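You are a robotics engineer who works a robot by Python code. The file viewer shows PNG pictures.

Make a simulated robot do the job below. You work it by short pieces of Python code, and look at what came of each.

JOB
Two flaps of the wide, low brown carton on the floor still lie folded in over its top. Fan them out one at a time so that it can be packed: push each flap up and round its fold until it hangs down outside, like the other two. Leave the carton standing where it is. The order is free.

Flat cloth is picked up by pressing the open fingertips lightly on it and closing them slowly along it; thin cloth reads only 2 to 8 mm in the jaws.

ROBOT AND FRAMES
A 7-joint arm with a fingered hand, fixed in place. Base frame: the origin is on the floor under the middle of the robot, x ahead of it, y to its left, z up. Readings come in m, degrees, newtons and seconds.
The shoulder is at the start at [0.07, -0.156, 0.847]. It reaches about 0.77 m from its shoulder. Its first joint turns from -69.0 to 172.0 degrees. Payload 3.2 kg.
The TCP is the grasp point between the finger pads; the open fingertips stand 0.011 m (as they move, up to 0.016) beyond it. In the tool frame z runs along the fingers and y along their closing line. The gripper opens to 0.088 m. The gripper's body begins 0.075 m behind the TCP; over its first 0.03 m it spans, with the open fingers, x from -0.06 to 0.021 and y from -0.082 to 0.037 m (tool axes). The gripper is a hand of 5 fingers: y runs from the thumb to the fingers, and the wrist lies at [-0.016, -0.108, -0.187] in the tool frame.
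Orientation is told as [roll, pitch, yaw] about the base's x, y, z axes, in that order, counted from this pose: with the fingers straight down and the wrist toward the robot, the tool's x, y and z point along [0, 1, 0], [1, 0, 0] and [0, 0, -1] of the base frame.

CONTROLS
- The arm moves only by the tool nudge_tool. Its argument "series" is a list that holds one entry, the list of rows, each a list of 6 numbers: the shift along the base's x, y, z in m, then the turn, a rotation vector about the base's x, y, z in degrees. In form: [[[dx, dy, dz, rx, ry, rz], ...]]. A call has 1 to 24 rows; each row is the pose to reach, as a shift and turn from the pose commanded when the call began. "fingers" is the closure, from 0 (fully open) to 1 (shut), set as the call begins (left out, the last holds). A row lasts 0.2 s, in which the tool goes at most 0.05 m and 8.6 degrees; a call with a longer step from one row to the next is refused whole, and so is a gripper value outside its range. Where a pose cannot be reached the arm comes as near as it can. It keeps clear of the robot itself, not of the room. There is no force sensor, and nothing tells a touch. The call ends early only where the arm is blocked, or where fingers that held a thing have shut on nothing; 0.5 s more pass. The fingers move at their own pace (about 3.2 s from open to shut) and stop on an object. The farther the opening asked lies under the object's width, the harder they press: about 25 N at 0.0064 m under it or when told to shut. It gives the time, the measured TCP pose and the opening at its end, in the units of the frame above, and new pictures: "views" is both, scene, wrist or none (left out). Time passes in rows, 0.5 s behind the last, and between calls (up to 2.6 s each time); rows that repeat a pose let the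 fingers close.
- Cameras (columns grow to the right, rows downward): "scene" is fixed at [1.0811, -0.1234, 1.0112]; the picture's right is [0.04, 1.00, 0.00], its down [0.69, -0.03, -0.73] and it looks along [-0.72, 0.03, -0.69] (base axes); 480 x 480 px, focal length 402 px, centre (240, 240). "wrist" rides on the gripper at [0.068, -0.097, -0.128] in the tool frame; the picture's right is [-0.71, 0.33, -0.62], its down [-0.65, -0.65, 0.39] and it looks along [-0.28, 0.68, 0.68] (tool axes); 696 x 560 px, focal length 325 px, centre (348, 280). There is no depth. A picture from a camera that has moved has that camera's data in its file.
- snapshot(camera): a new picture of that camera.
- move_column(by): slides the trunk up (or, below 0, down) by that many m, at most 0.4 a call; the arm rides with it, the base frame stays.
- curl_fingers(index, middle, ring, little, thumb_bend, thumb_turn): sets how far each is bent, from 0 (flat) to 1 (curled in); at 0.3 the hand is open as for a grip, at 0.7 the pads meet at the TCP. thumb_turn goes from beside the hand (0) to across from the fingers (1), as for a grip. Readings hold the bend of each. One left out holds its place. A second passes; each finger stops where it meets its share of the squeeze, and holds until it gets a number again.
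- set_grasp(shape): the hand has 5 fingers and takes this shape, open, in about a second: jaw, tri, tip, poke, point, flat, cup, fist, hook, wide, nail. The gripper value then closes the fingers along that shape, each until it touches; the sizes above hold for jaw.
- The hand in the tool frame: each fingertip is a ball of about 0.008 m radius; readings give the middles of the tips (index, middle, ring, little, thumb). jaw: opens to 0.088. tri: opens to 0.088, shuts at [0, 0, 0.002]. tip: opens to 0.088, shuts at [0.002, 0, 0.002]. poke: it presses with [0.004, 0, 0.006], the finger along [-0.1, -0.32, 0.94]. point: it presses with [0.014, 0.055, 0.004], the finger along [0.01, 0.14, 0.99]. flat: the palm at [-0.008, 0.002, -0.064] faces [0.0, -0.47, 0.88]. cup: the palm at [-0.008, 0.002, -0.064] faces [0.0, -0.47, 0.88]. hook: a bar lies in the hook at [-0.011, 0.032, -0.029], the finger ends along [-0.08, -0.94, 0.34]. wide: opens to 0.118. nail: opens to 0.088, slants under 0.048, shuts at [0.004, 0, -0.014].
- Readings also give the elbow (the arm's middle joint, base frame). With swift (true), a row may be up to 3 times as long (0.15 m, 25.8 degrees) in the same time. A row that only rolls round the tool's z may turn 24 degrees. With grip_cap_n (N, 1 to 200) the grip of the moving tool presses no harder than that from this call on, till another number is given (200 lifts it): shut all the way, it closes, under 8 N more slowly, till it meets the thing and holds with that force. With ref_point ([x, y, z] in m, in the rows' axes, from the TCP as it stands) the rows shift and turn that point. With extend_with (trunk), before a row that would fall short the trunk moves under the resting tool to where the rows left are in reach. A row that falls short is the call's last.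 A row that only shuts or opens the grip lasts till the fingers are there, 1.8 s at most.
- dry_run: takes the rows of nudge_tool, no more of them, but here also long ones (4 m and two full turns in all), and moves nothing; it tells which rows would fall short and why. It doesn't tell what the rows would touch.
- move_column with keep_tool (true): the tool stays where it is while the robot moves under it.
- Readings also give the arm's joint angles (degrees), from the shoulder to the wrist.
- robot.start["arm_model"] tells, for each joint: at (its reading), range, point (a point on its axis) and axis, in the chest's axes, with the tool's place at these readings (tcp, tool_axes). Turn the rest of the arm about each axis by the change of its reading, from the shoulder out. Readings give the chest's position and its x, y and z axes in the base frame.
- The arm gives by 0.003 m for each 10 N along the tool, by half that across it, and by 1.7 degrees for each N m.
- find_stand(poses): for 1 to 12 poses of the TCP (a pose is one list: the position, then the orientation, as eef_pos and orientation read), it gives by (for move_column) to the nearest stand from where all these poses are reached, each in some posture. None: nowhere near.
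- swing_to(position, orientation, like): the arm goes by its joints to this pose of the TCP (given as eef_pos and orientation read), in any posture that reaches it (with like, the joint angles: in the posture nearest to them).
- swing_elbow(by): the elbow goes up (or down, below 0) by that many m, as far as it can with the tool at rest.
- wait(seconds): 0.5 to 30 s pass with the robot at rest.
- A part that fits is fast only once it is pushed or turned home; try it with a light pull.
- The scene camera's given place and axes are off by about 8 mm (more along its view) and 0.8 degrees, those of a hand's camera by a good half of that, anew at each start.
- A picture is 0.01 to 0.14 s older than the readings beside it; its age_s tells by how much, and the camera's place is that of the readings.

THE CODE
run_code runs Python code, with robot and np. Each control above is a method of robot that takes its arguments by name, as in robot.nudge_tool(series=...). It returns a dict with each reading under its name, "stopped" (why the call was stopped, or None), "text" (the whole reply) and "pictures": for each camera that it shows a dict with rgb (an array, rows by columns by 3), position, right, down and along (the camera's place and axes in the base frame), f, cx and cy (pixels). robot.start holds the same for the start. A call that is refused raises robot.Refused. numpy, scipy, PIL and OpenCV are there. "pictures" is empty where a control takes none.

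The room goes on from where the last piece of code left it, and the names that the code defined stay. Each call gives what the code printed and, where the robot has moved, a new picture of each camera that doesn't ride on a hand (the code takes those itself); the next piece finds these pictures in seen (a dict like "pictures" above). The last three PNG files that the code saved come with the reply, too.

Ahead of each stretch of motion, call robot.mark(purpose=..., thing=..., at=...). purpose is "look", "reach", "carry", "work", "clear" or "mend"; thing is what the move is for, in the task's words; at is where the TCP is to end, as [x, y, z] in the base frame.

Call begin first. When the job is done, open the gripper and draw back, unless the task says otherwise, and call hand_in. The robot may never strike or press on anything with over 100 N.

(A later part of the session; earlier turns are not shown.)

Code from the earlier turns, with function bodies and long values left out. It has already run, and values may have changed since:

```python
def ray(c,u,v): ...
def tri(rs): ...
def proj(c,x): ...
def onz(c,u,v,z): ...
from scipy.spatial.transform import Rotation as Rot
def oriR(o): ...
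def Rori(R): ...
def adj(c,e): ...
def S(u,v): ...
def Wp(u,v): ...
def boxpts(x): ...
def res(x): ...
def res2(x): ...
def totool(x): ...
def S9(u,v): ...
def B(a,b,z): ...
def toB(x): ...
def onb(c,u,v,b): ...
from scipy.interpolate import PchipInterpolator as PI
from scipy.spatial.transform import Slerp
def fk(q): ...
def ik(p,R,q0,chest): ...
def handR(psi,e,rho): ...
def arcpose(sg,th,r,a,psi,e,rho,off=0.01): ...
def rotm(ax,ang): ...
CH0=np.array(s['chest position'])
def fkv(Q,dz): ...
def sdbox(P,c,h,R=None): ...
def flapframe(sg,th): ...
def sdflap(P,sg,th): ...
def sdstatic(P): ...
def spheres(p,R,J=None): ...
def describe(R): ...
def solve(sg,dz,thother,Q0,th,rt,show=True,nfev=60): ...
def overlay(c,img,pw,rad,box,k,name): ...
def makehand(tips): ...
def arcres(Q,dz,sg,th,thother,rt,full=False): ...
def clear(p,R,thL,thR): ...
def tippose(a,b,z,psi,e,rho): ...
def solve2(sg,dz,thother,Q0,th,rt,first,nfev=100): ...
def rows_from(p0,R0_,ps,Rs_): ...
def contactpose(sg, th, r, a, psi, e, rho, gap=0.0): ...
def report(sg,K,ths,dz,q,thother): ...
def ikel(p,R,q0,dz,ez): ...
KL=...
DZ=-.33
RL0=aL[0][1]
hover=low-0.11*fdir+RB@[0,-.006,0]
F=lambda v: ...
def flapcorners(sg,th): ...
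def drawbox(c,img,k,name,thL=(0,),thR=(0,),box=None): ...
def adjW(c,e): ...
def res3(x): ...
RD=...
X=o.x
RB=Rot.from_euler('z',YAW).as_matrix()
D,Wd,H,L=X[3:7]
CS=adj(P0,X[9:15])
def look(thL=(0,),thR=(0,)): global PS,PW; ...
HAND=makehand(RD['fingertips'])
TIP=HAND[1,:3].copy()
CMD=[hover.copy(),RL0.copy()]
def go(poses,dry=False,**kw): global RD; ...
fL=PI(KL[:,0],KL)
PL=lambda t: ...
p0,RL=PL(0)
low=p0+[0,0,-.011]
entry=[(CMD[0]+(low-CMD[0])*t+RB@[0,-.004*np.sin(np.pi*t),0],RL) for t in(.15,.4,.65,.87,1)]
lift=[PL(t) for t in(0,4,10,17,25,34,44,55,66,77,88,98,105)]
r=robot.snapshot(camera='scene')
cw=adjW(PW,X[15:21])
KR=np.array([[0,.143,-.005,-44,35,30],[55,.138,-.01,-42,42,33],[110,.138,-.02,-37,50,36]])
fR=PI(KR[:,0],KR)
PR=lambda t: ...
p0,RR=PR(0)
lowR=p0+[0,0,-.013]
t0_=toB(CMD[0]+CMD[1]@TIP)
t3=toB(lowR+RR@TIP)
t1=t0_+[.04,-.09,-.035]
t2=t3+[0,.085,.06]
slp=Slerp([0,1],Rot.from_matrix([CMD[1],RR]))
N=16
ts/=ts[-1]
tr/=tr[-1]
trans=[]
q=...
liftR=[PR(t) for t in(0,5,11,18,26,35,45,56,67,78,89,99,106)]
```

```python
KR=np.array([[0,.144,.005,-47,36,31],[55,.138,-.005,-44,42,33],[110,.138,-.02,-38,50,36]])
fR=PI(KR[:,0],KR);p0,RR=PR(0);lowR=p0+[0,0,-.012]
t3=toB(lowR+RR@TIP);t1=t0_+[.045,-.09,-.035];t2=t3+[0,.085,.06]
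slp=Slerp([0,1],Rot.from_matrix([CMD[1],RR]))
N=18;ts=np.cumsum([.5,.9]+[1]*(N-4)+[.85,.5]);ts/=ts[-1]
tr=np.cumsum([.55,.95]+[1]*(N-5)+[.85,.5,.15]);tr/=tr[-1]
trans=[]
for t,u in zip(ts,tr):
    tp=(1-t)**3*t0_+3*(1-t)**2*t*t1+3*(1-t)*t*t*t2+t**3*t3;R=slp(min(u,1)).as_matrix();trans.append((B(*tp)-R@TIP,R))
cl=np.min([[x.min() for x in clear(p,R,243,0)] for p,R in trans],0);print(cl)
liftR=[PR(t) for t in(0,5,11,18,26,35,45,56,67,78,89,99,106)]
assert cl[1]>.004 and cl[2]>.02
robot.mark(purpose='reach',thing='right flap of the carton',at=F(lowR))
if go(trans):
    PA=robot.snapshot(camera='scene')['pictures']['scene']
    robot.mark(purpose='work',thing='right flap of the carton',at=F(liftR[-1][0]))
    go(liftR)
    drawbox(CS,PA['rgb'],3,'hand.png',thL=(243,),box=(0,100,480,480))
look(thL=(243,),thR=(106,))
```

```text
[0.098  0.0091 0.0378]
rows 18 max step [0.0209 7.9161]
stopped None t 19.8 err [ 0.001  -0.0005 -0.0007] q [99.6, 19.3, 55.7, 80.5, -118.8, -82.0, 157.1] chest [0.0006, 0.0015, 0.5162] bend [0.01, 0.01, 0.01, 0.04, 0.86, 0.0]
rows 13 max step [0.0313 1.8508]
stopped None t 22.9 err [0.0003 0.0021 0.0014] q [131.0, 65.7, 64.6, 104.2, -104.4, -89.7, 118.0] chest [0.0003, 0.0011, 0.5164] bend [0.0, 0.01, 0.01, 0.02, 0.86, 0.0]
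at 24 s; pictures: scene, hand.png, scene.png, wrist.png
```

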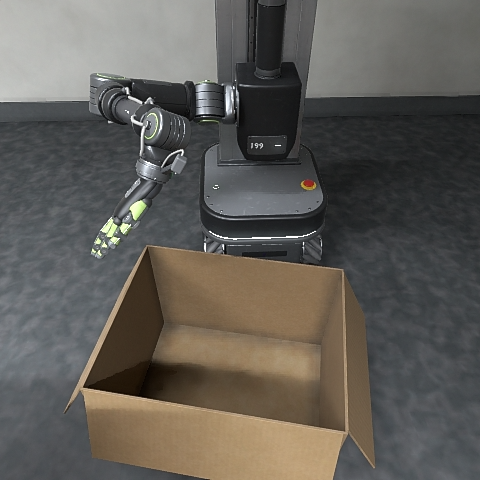

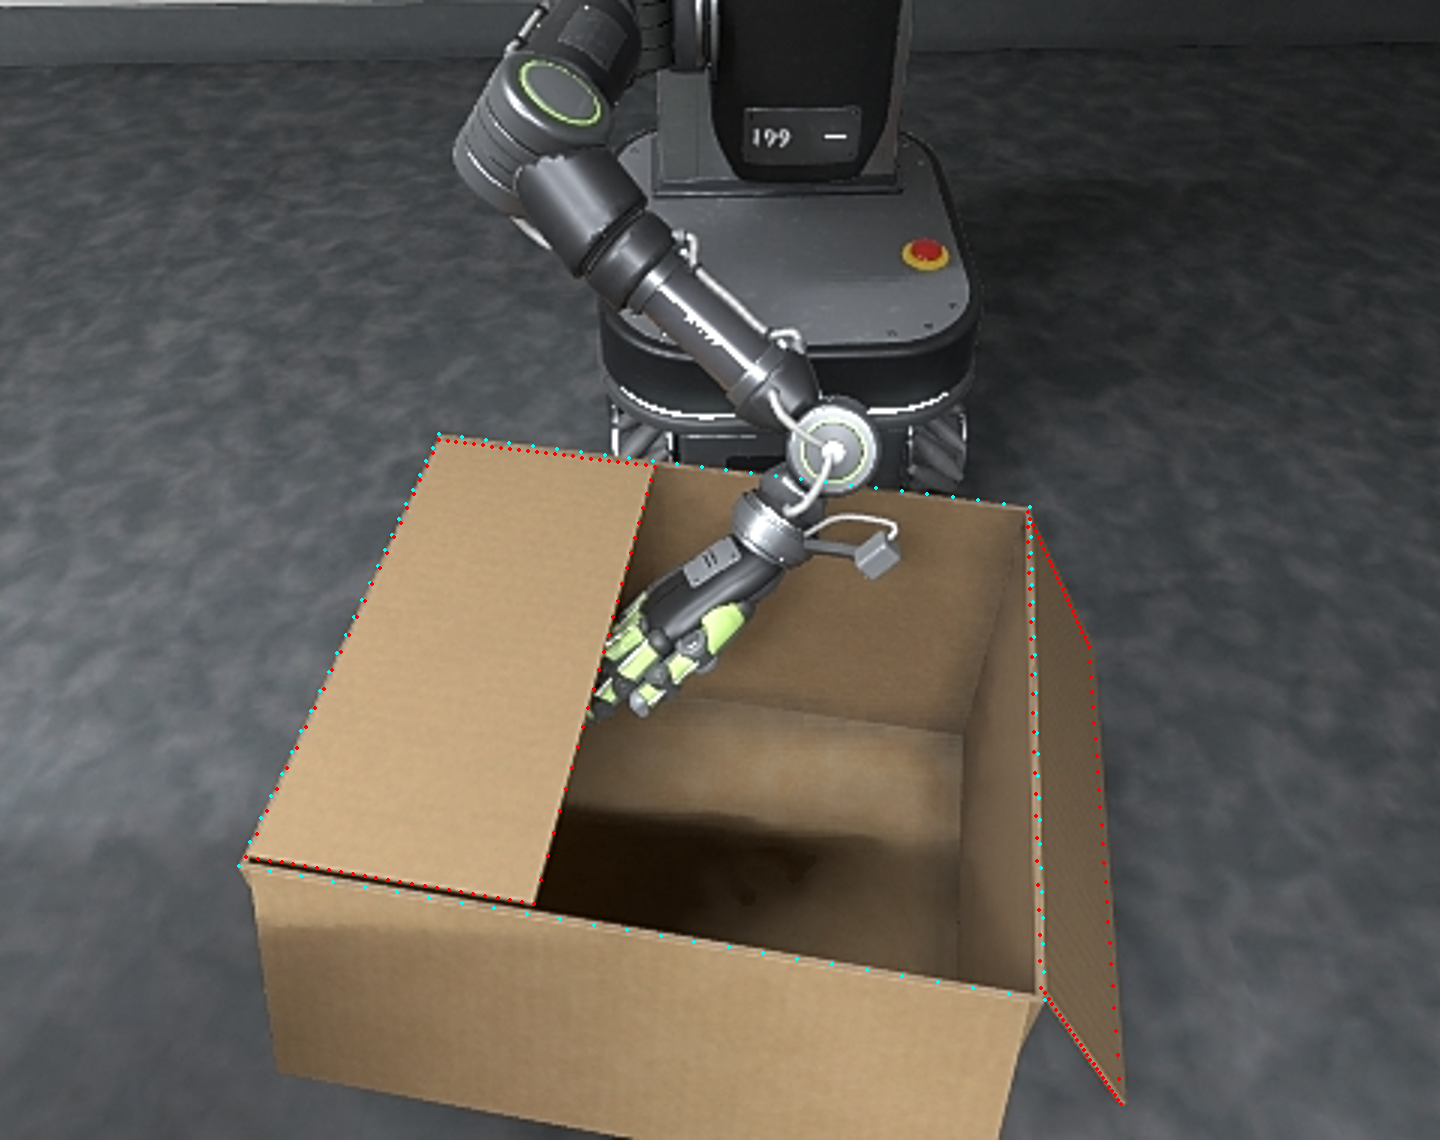

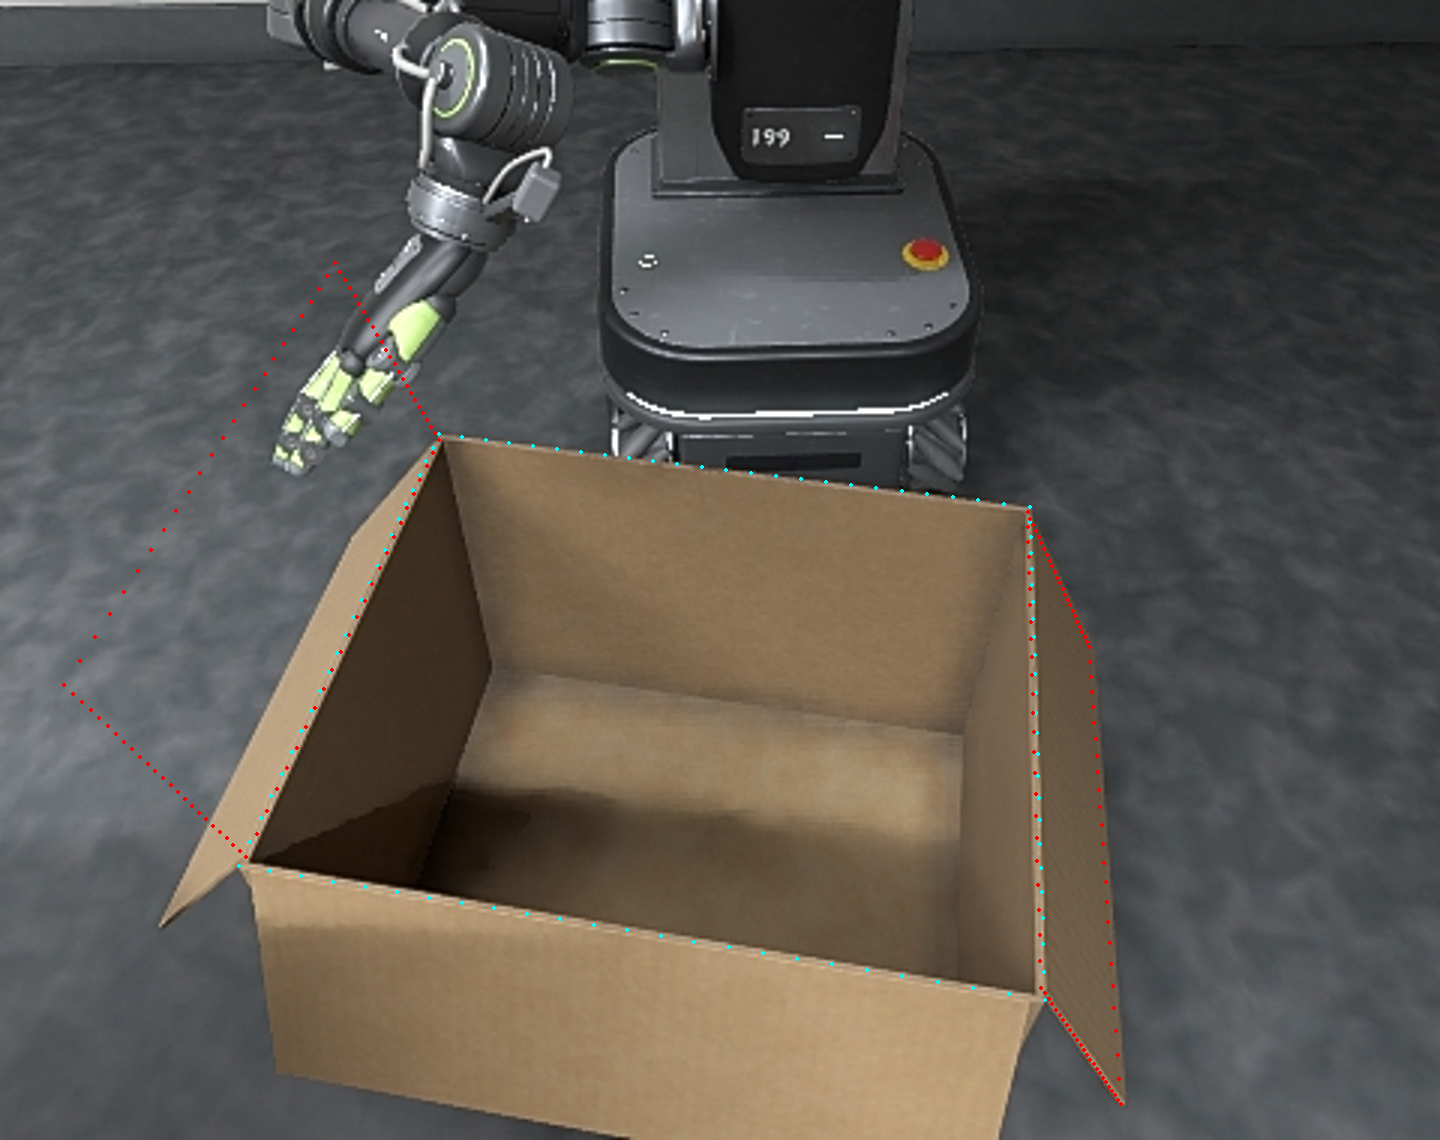

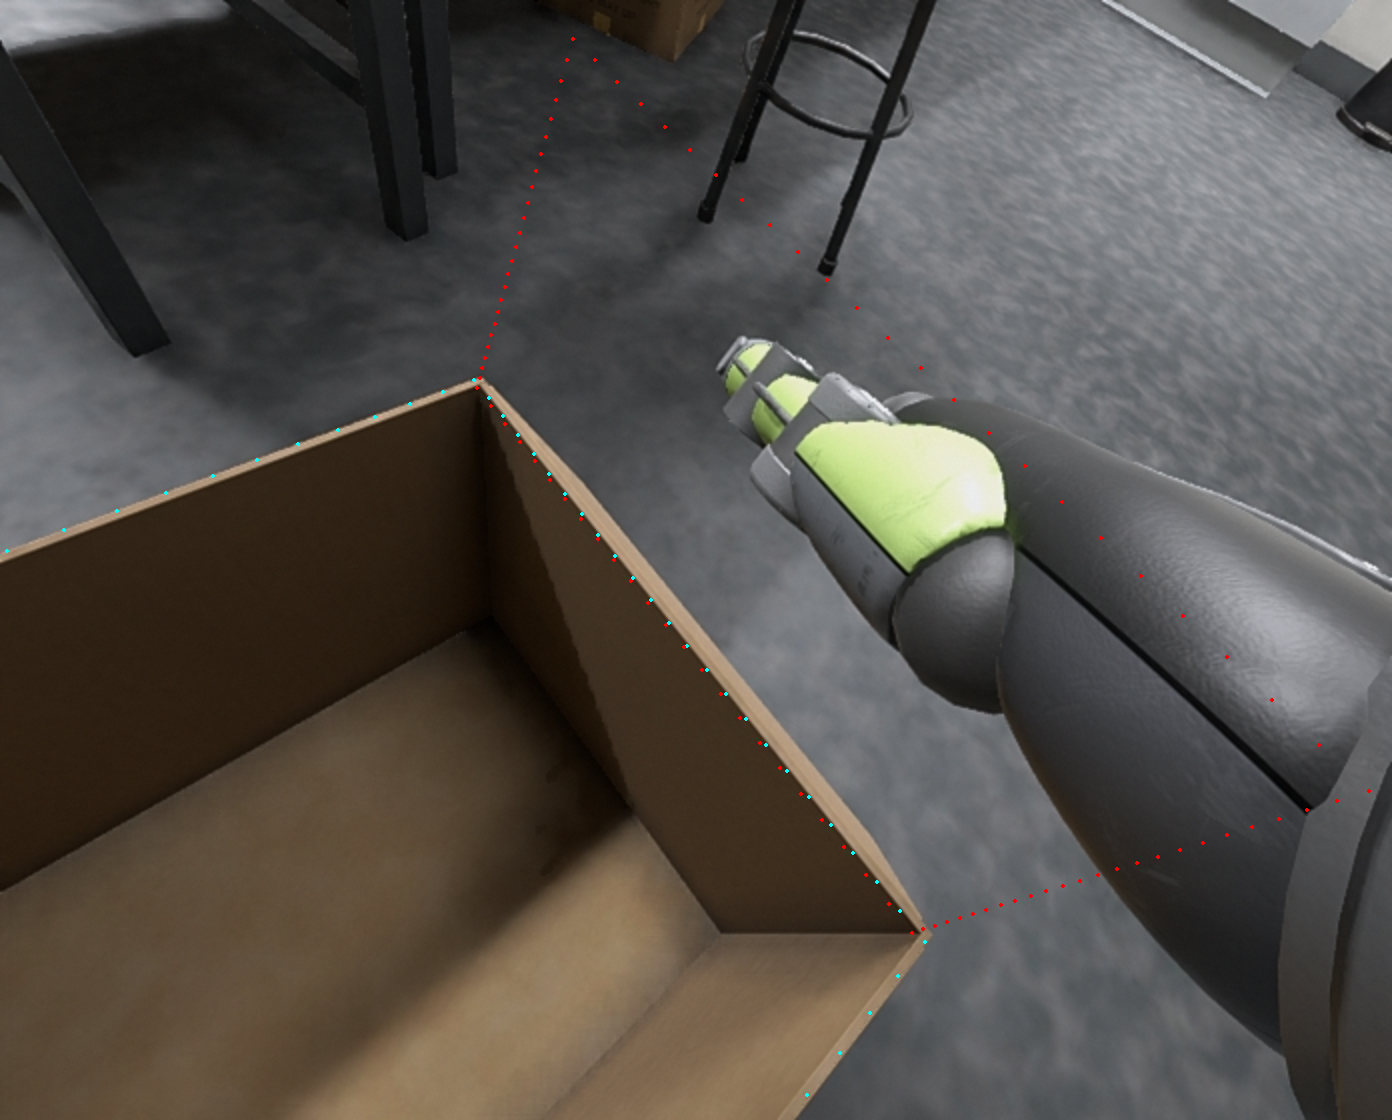

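```python
look(thL=(243,),thR=(235,243,250))
def path(p1,R1,n):
    sl=Slerp([0,1],Rot.from_matrix([CMD[1],R1]));ts=np.cumsum([.5]+[1]*(n-2)+[.5]);ts/=ts[-1]
    return [(CMD[0]+(p1-CMD[0])*t,sl(t).as_matrix()) for t in ts]
pend=np.array([0.40,-0.40,0.53]);back=path(pend,handR(-20,42,20),7)
go(back,dry=True)
```

```text
rows 7 max step [0.0332 5.4311]
every row is in reach
at 24 s; pictures: scene, scene.png, wrist.png
```

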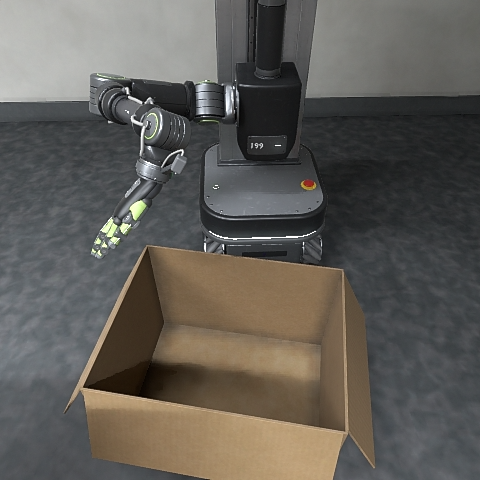

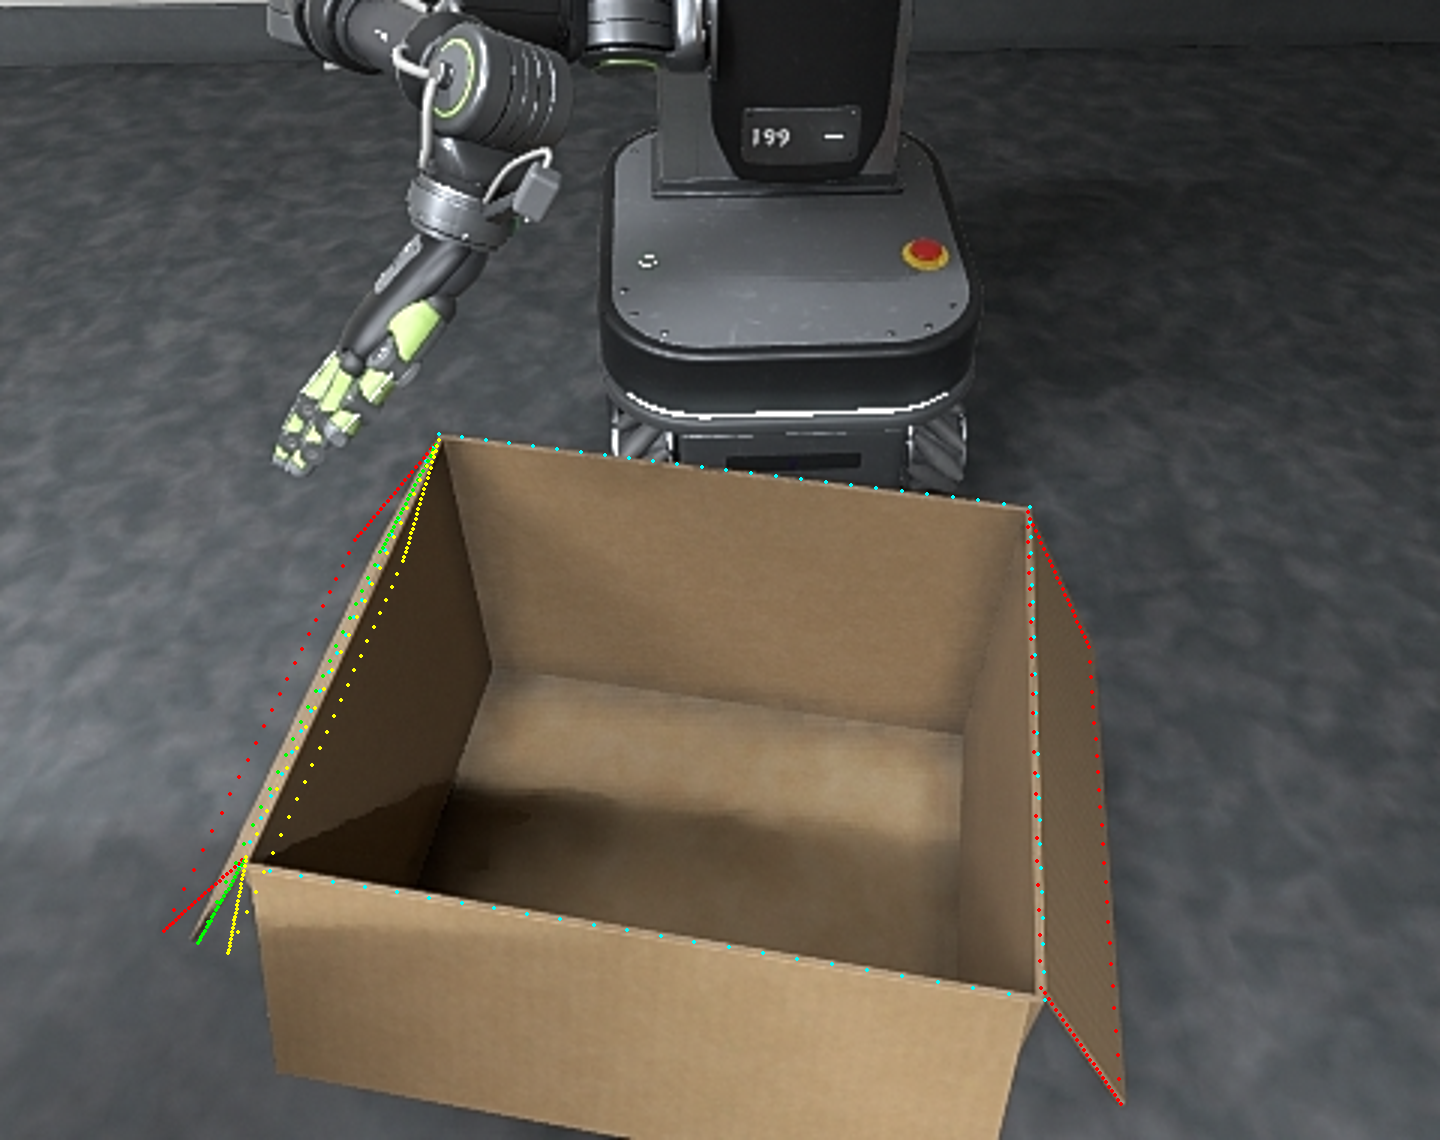

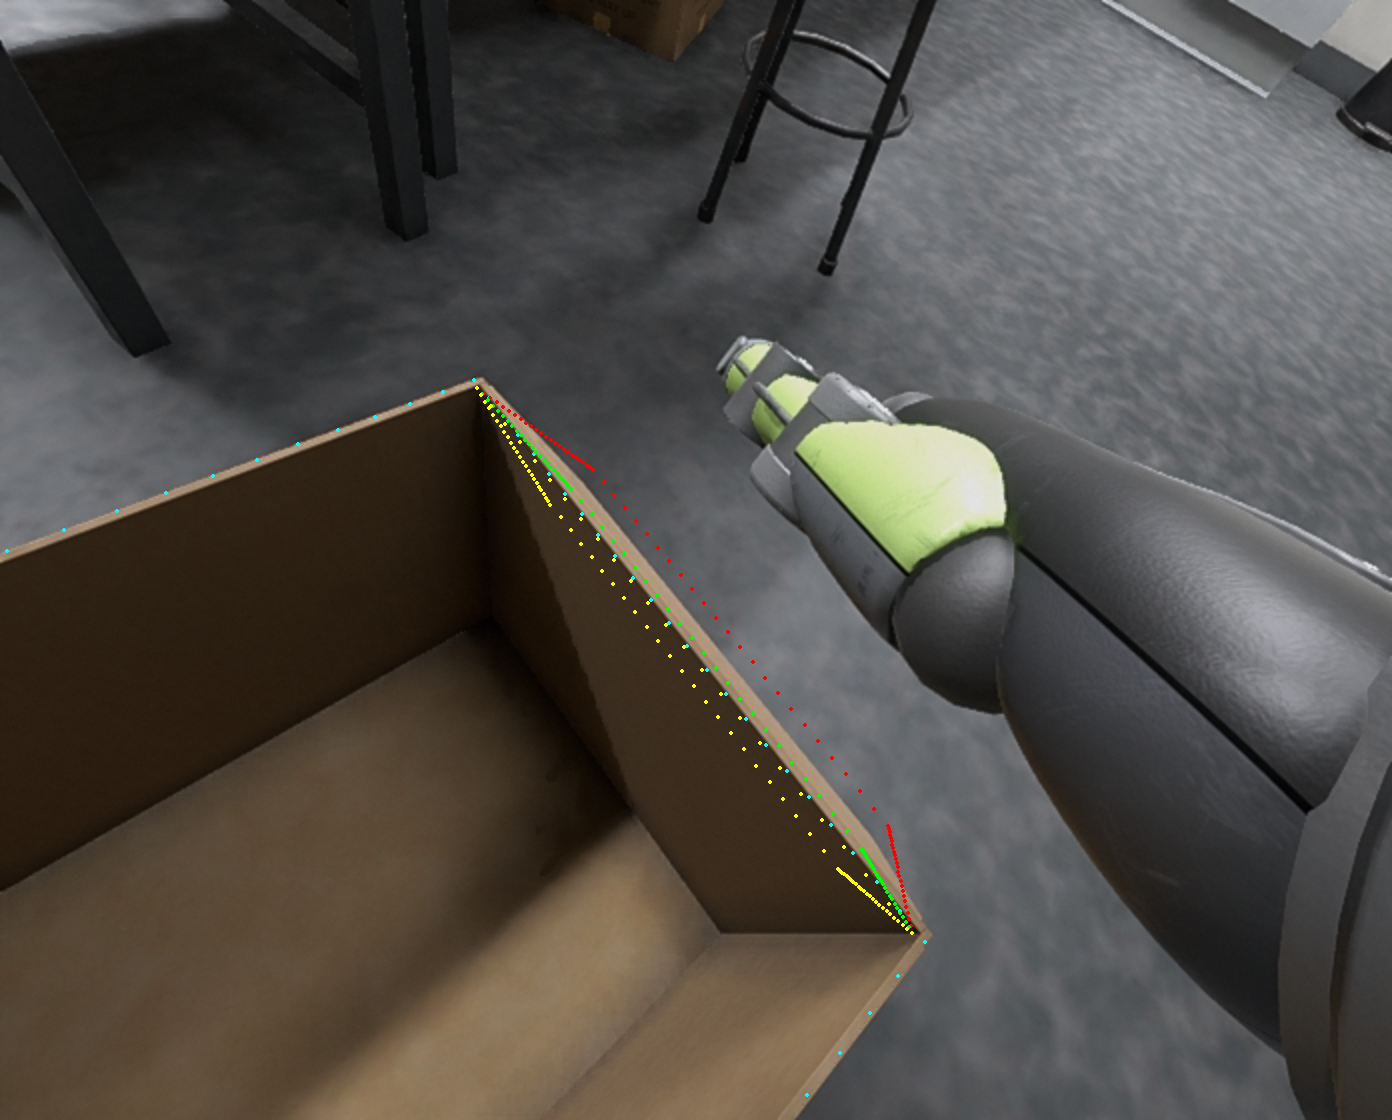

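```python
robot.mark(purpose='clear',thing='carton',at=F(pend))
go(back)
look(thL=(243,),thR=(243,))
```

```text
rows 7 max step [0.0332 5.4311]
stopped None t 25.8 err [-0.0004 -0.0048  0.0019] q [149.5, 101.2, 75.1, 113.1, -108.1, -101.7, 54.3] chest [0.0002, -0.001, 0.5155] bend [0.01, 0.01, 0.01, 0.02, 0.86, 0.0]
time: 25.8
eef_pos: [0.3996, -0.4048, 0.5319]
orientation: [15.1, -0.5, -45.8]
grip_width: 0.0
shape: flat
bend: [0.01, 0.01, 0.01, 0.02, 0.86, 0.0]
fingertips: [[0.0123, 0.079, -0.0209], [-0.011, 0.0896, -0.0198], [-0.0337, 0.0791, -0.0196], [-0.0567, 0.0609, -0.0318], [0.0378, 0.0426, -0.0418]]
joint angles: [149.5, 101.2, 75.1, 113.1, -108.1, -101.7, 54.3]
elbow: [0.0634, -0.4035, 0.4937]
joints allow a turn about the tool's z of: [30.0, -130.0]
trunk travel left (down, up): [-0.142, 0.698]
chest position: [0.0002, -0.001, 0.5155]
chest axes: [[1.0, 0.0, 0.0], [0.0, 1.0, 0.0019], [0.0, -0.0019, 1.0]]
at 26 s; pictures: scene, scene.png, wrist.png
```

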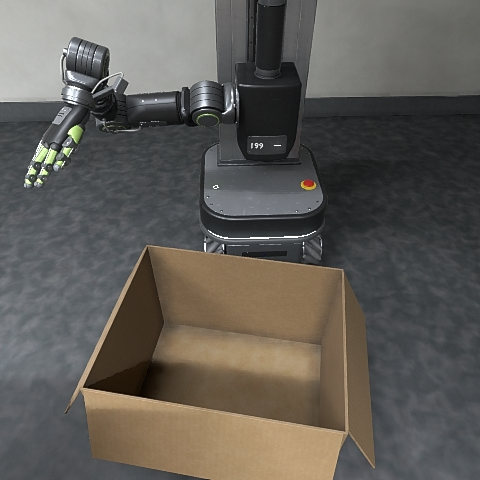

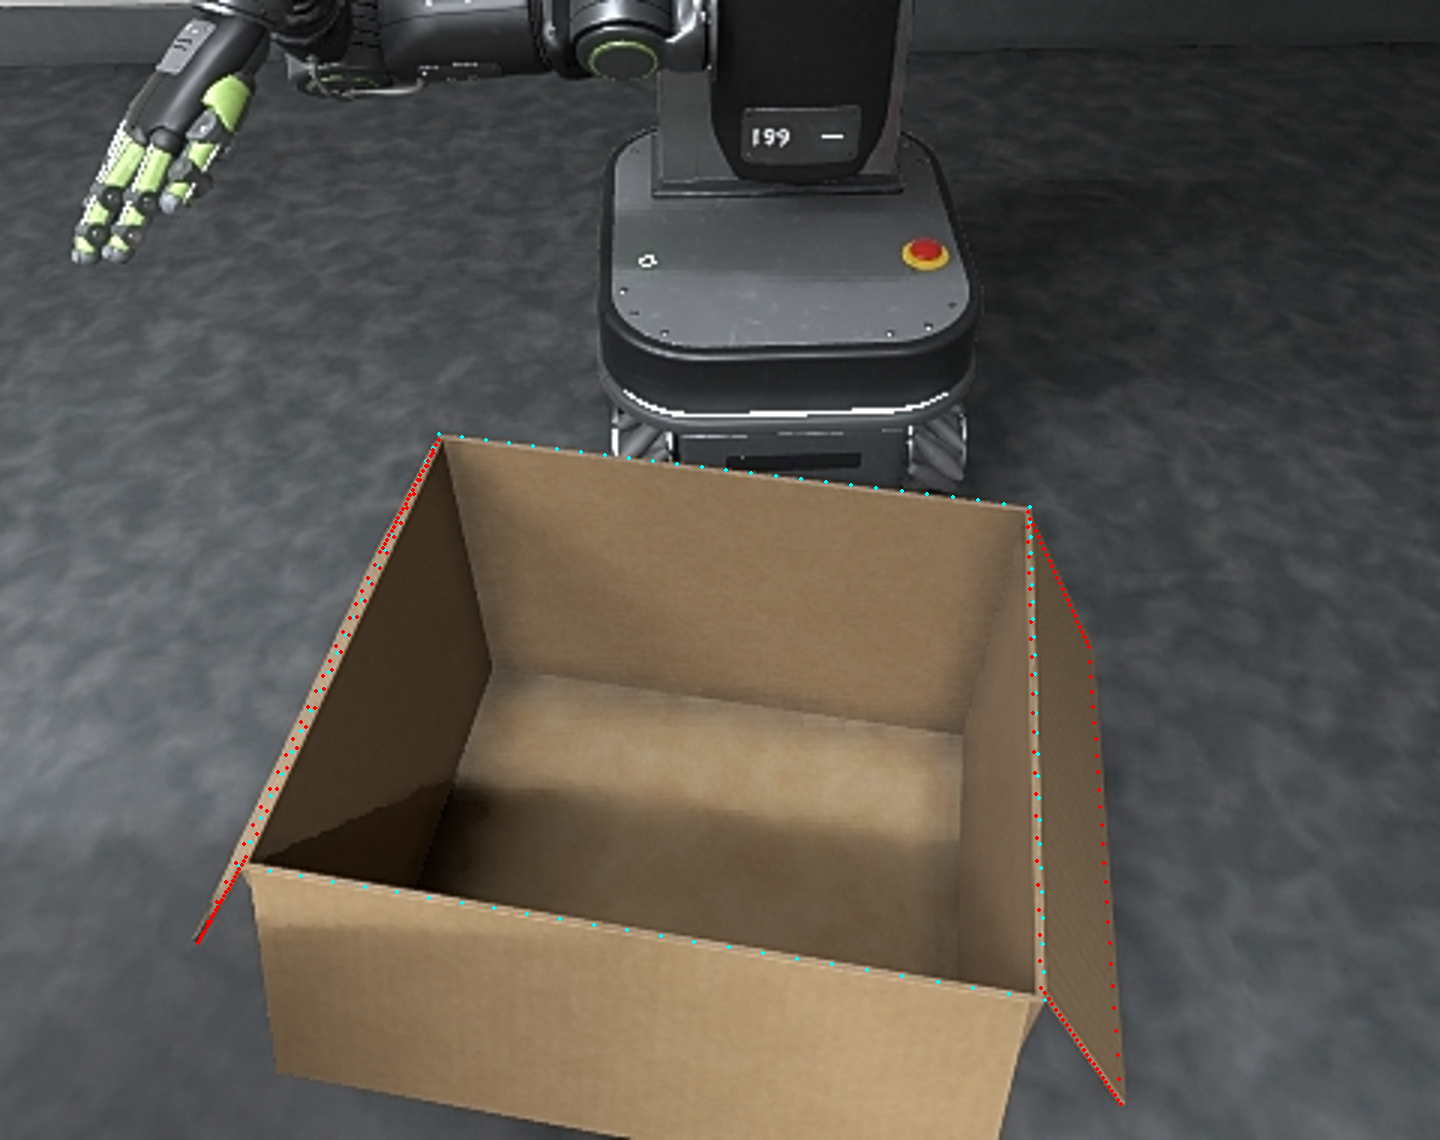

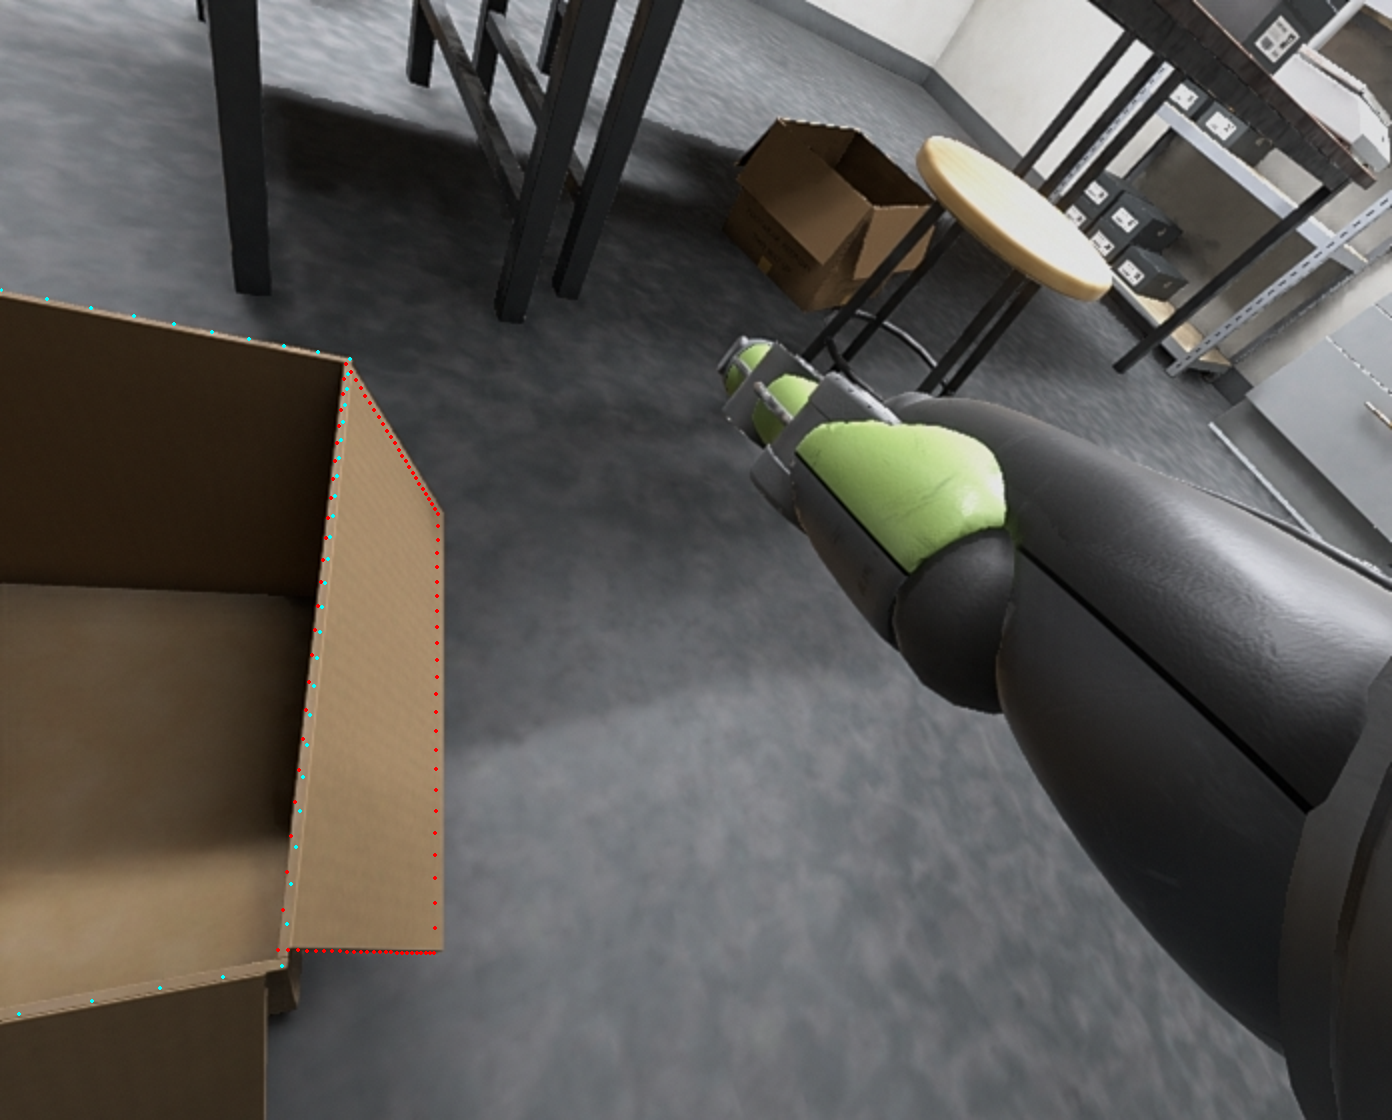

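Request:
hand_in()

```text
Handed in.
```

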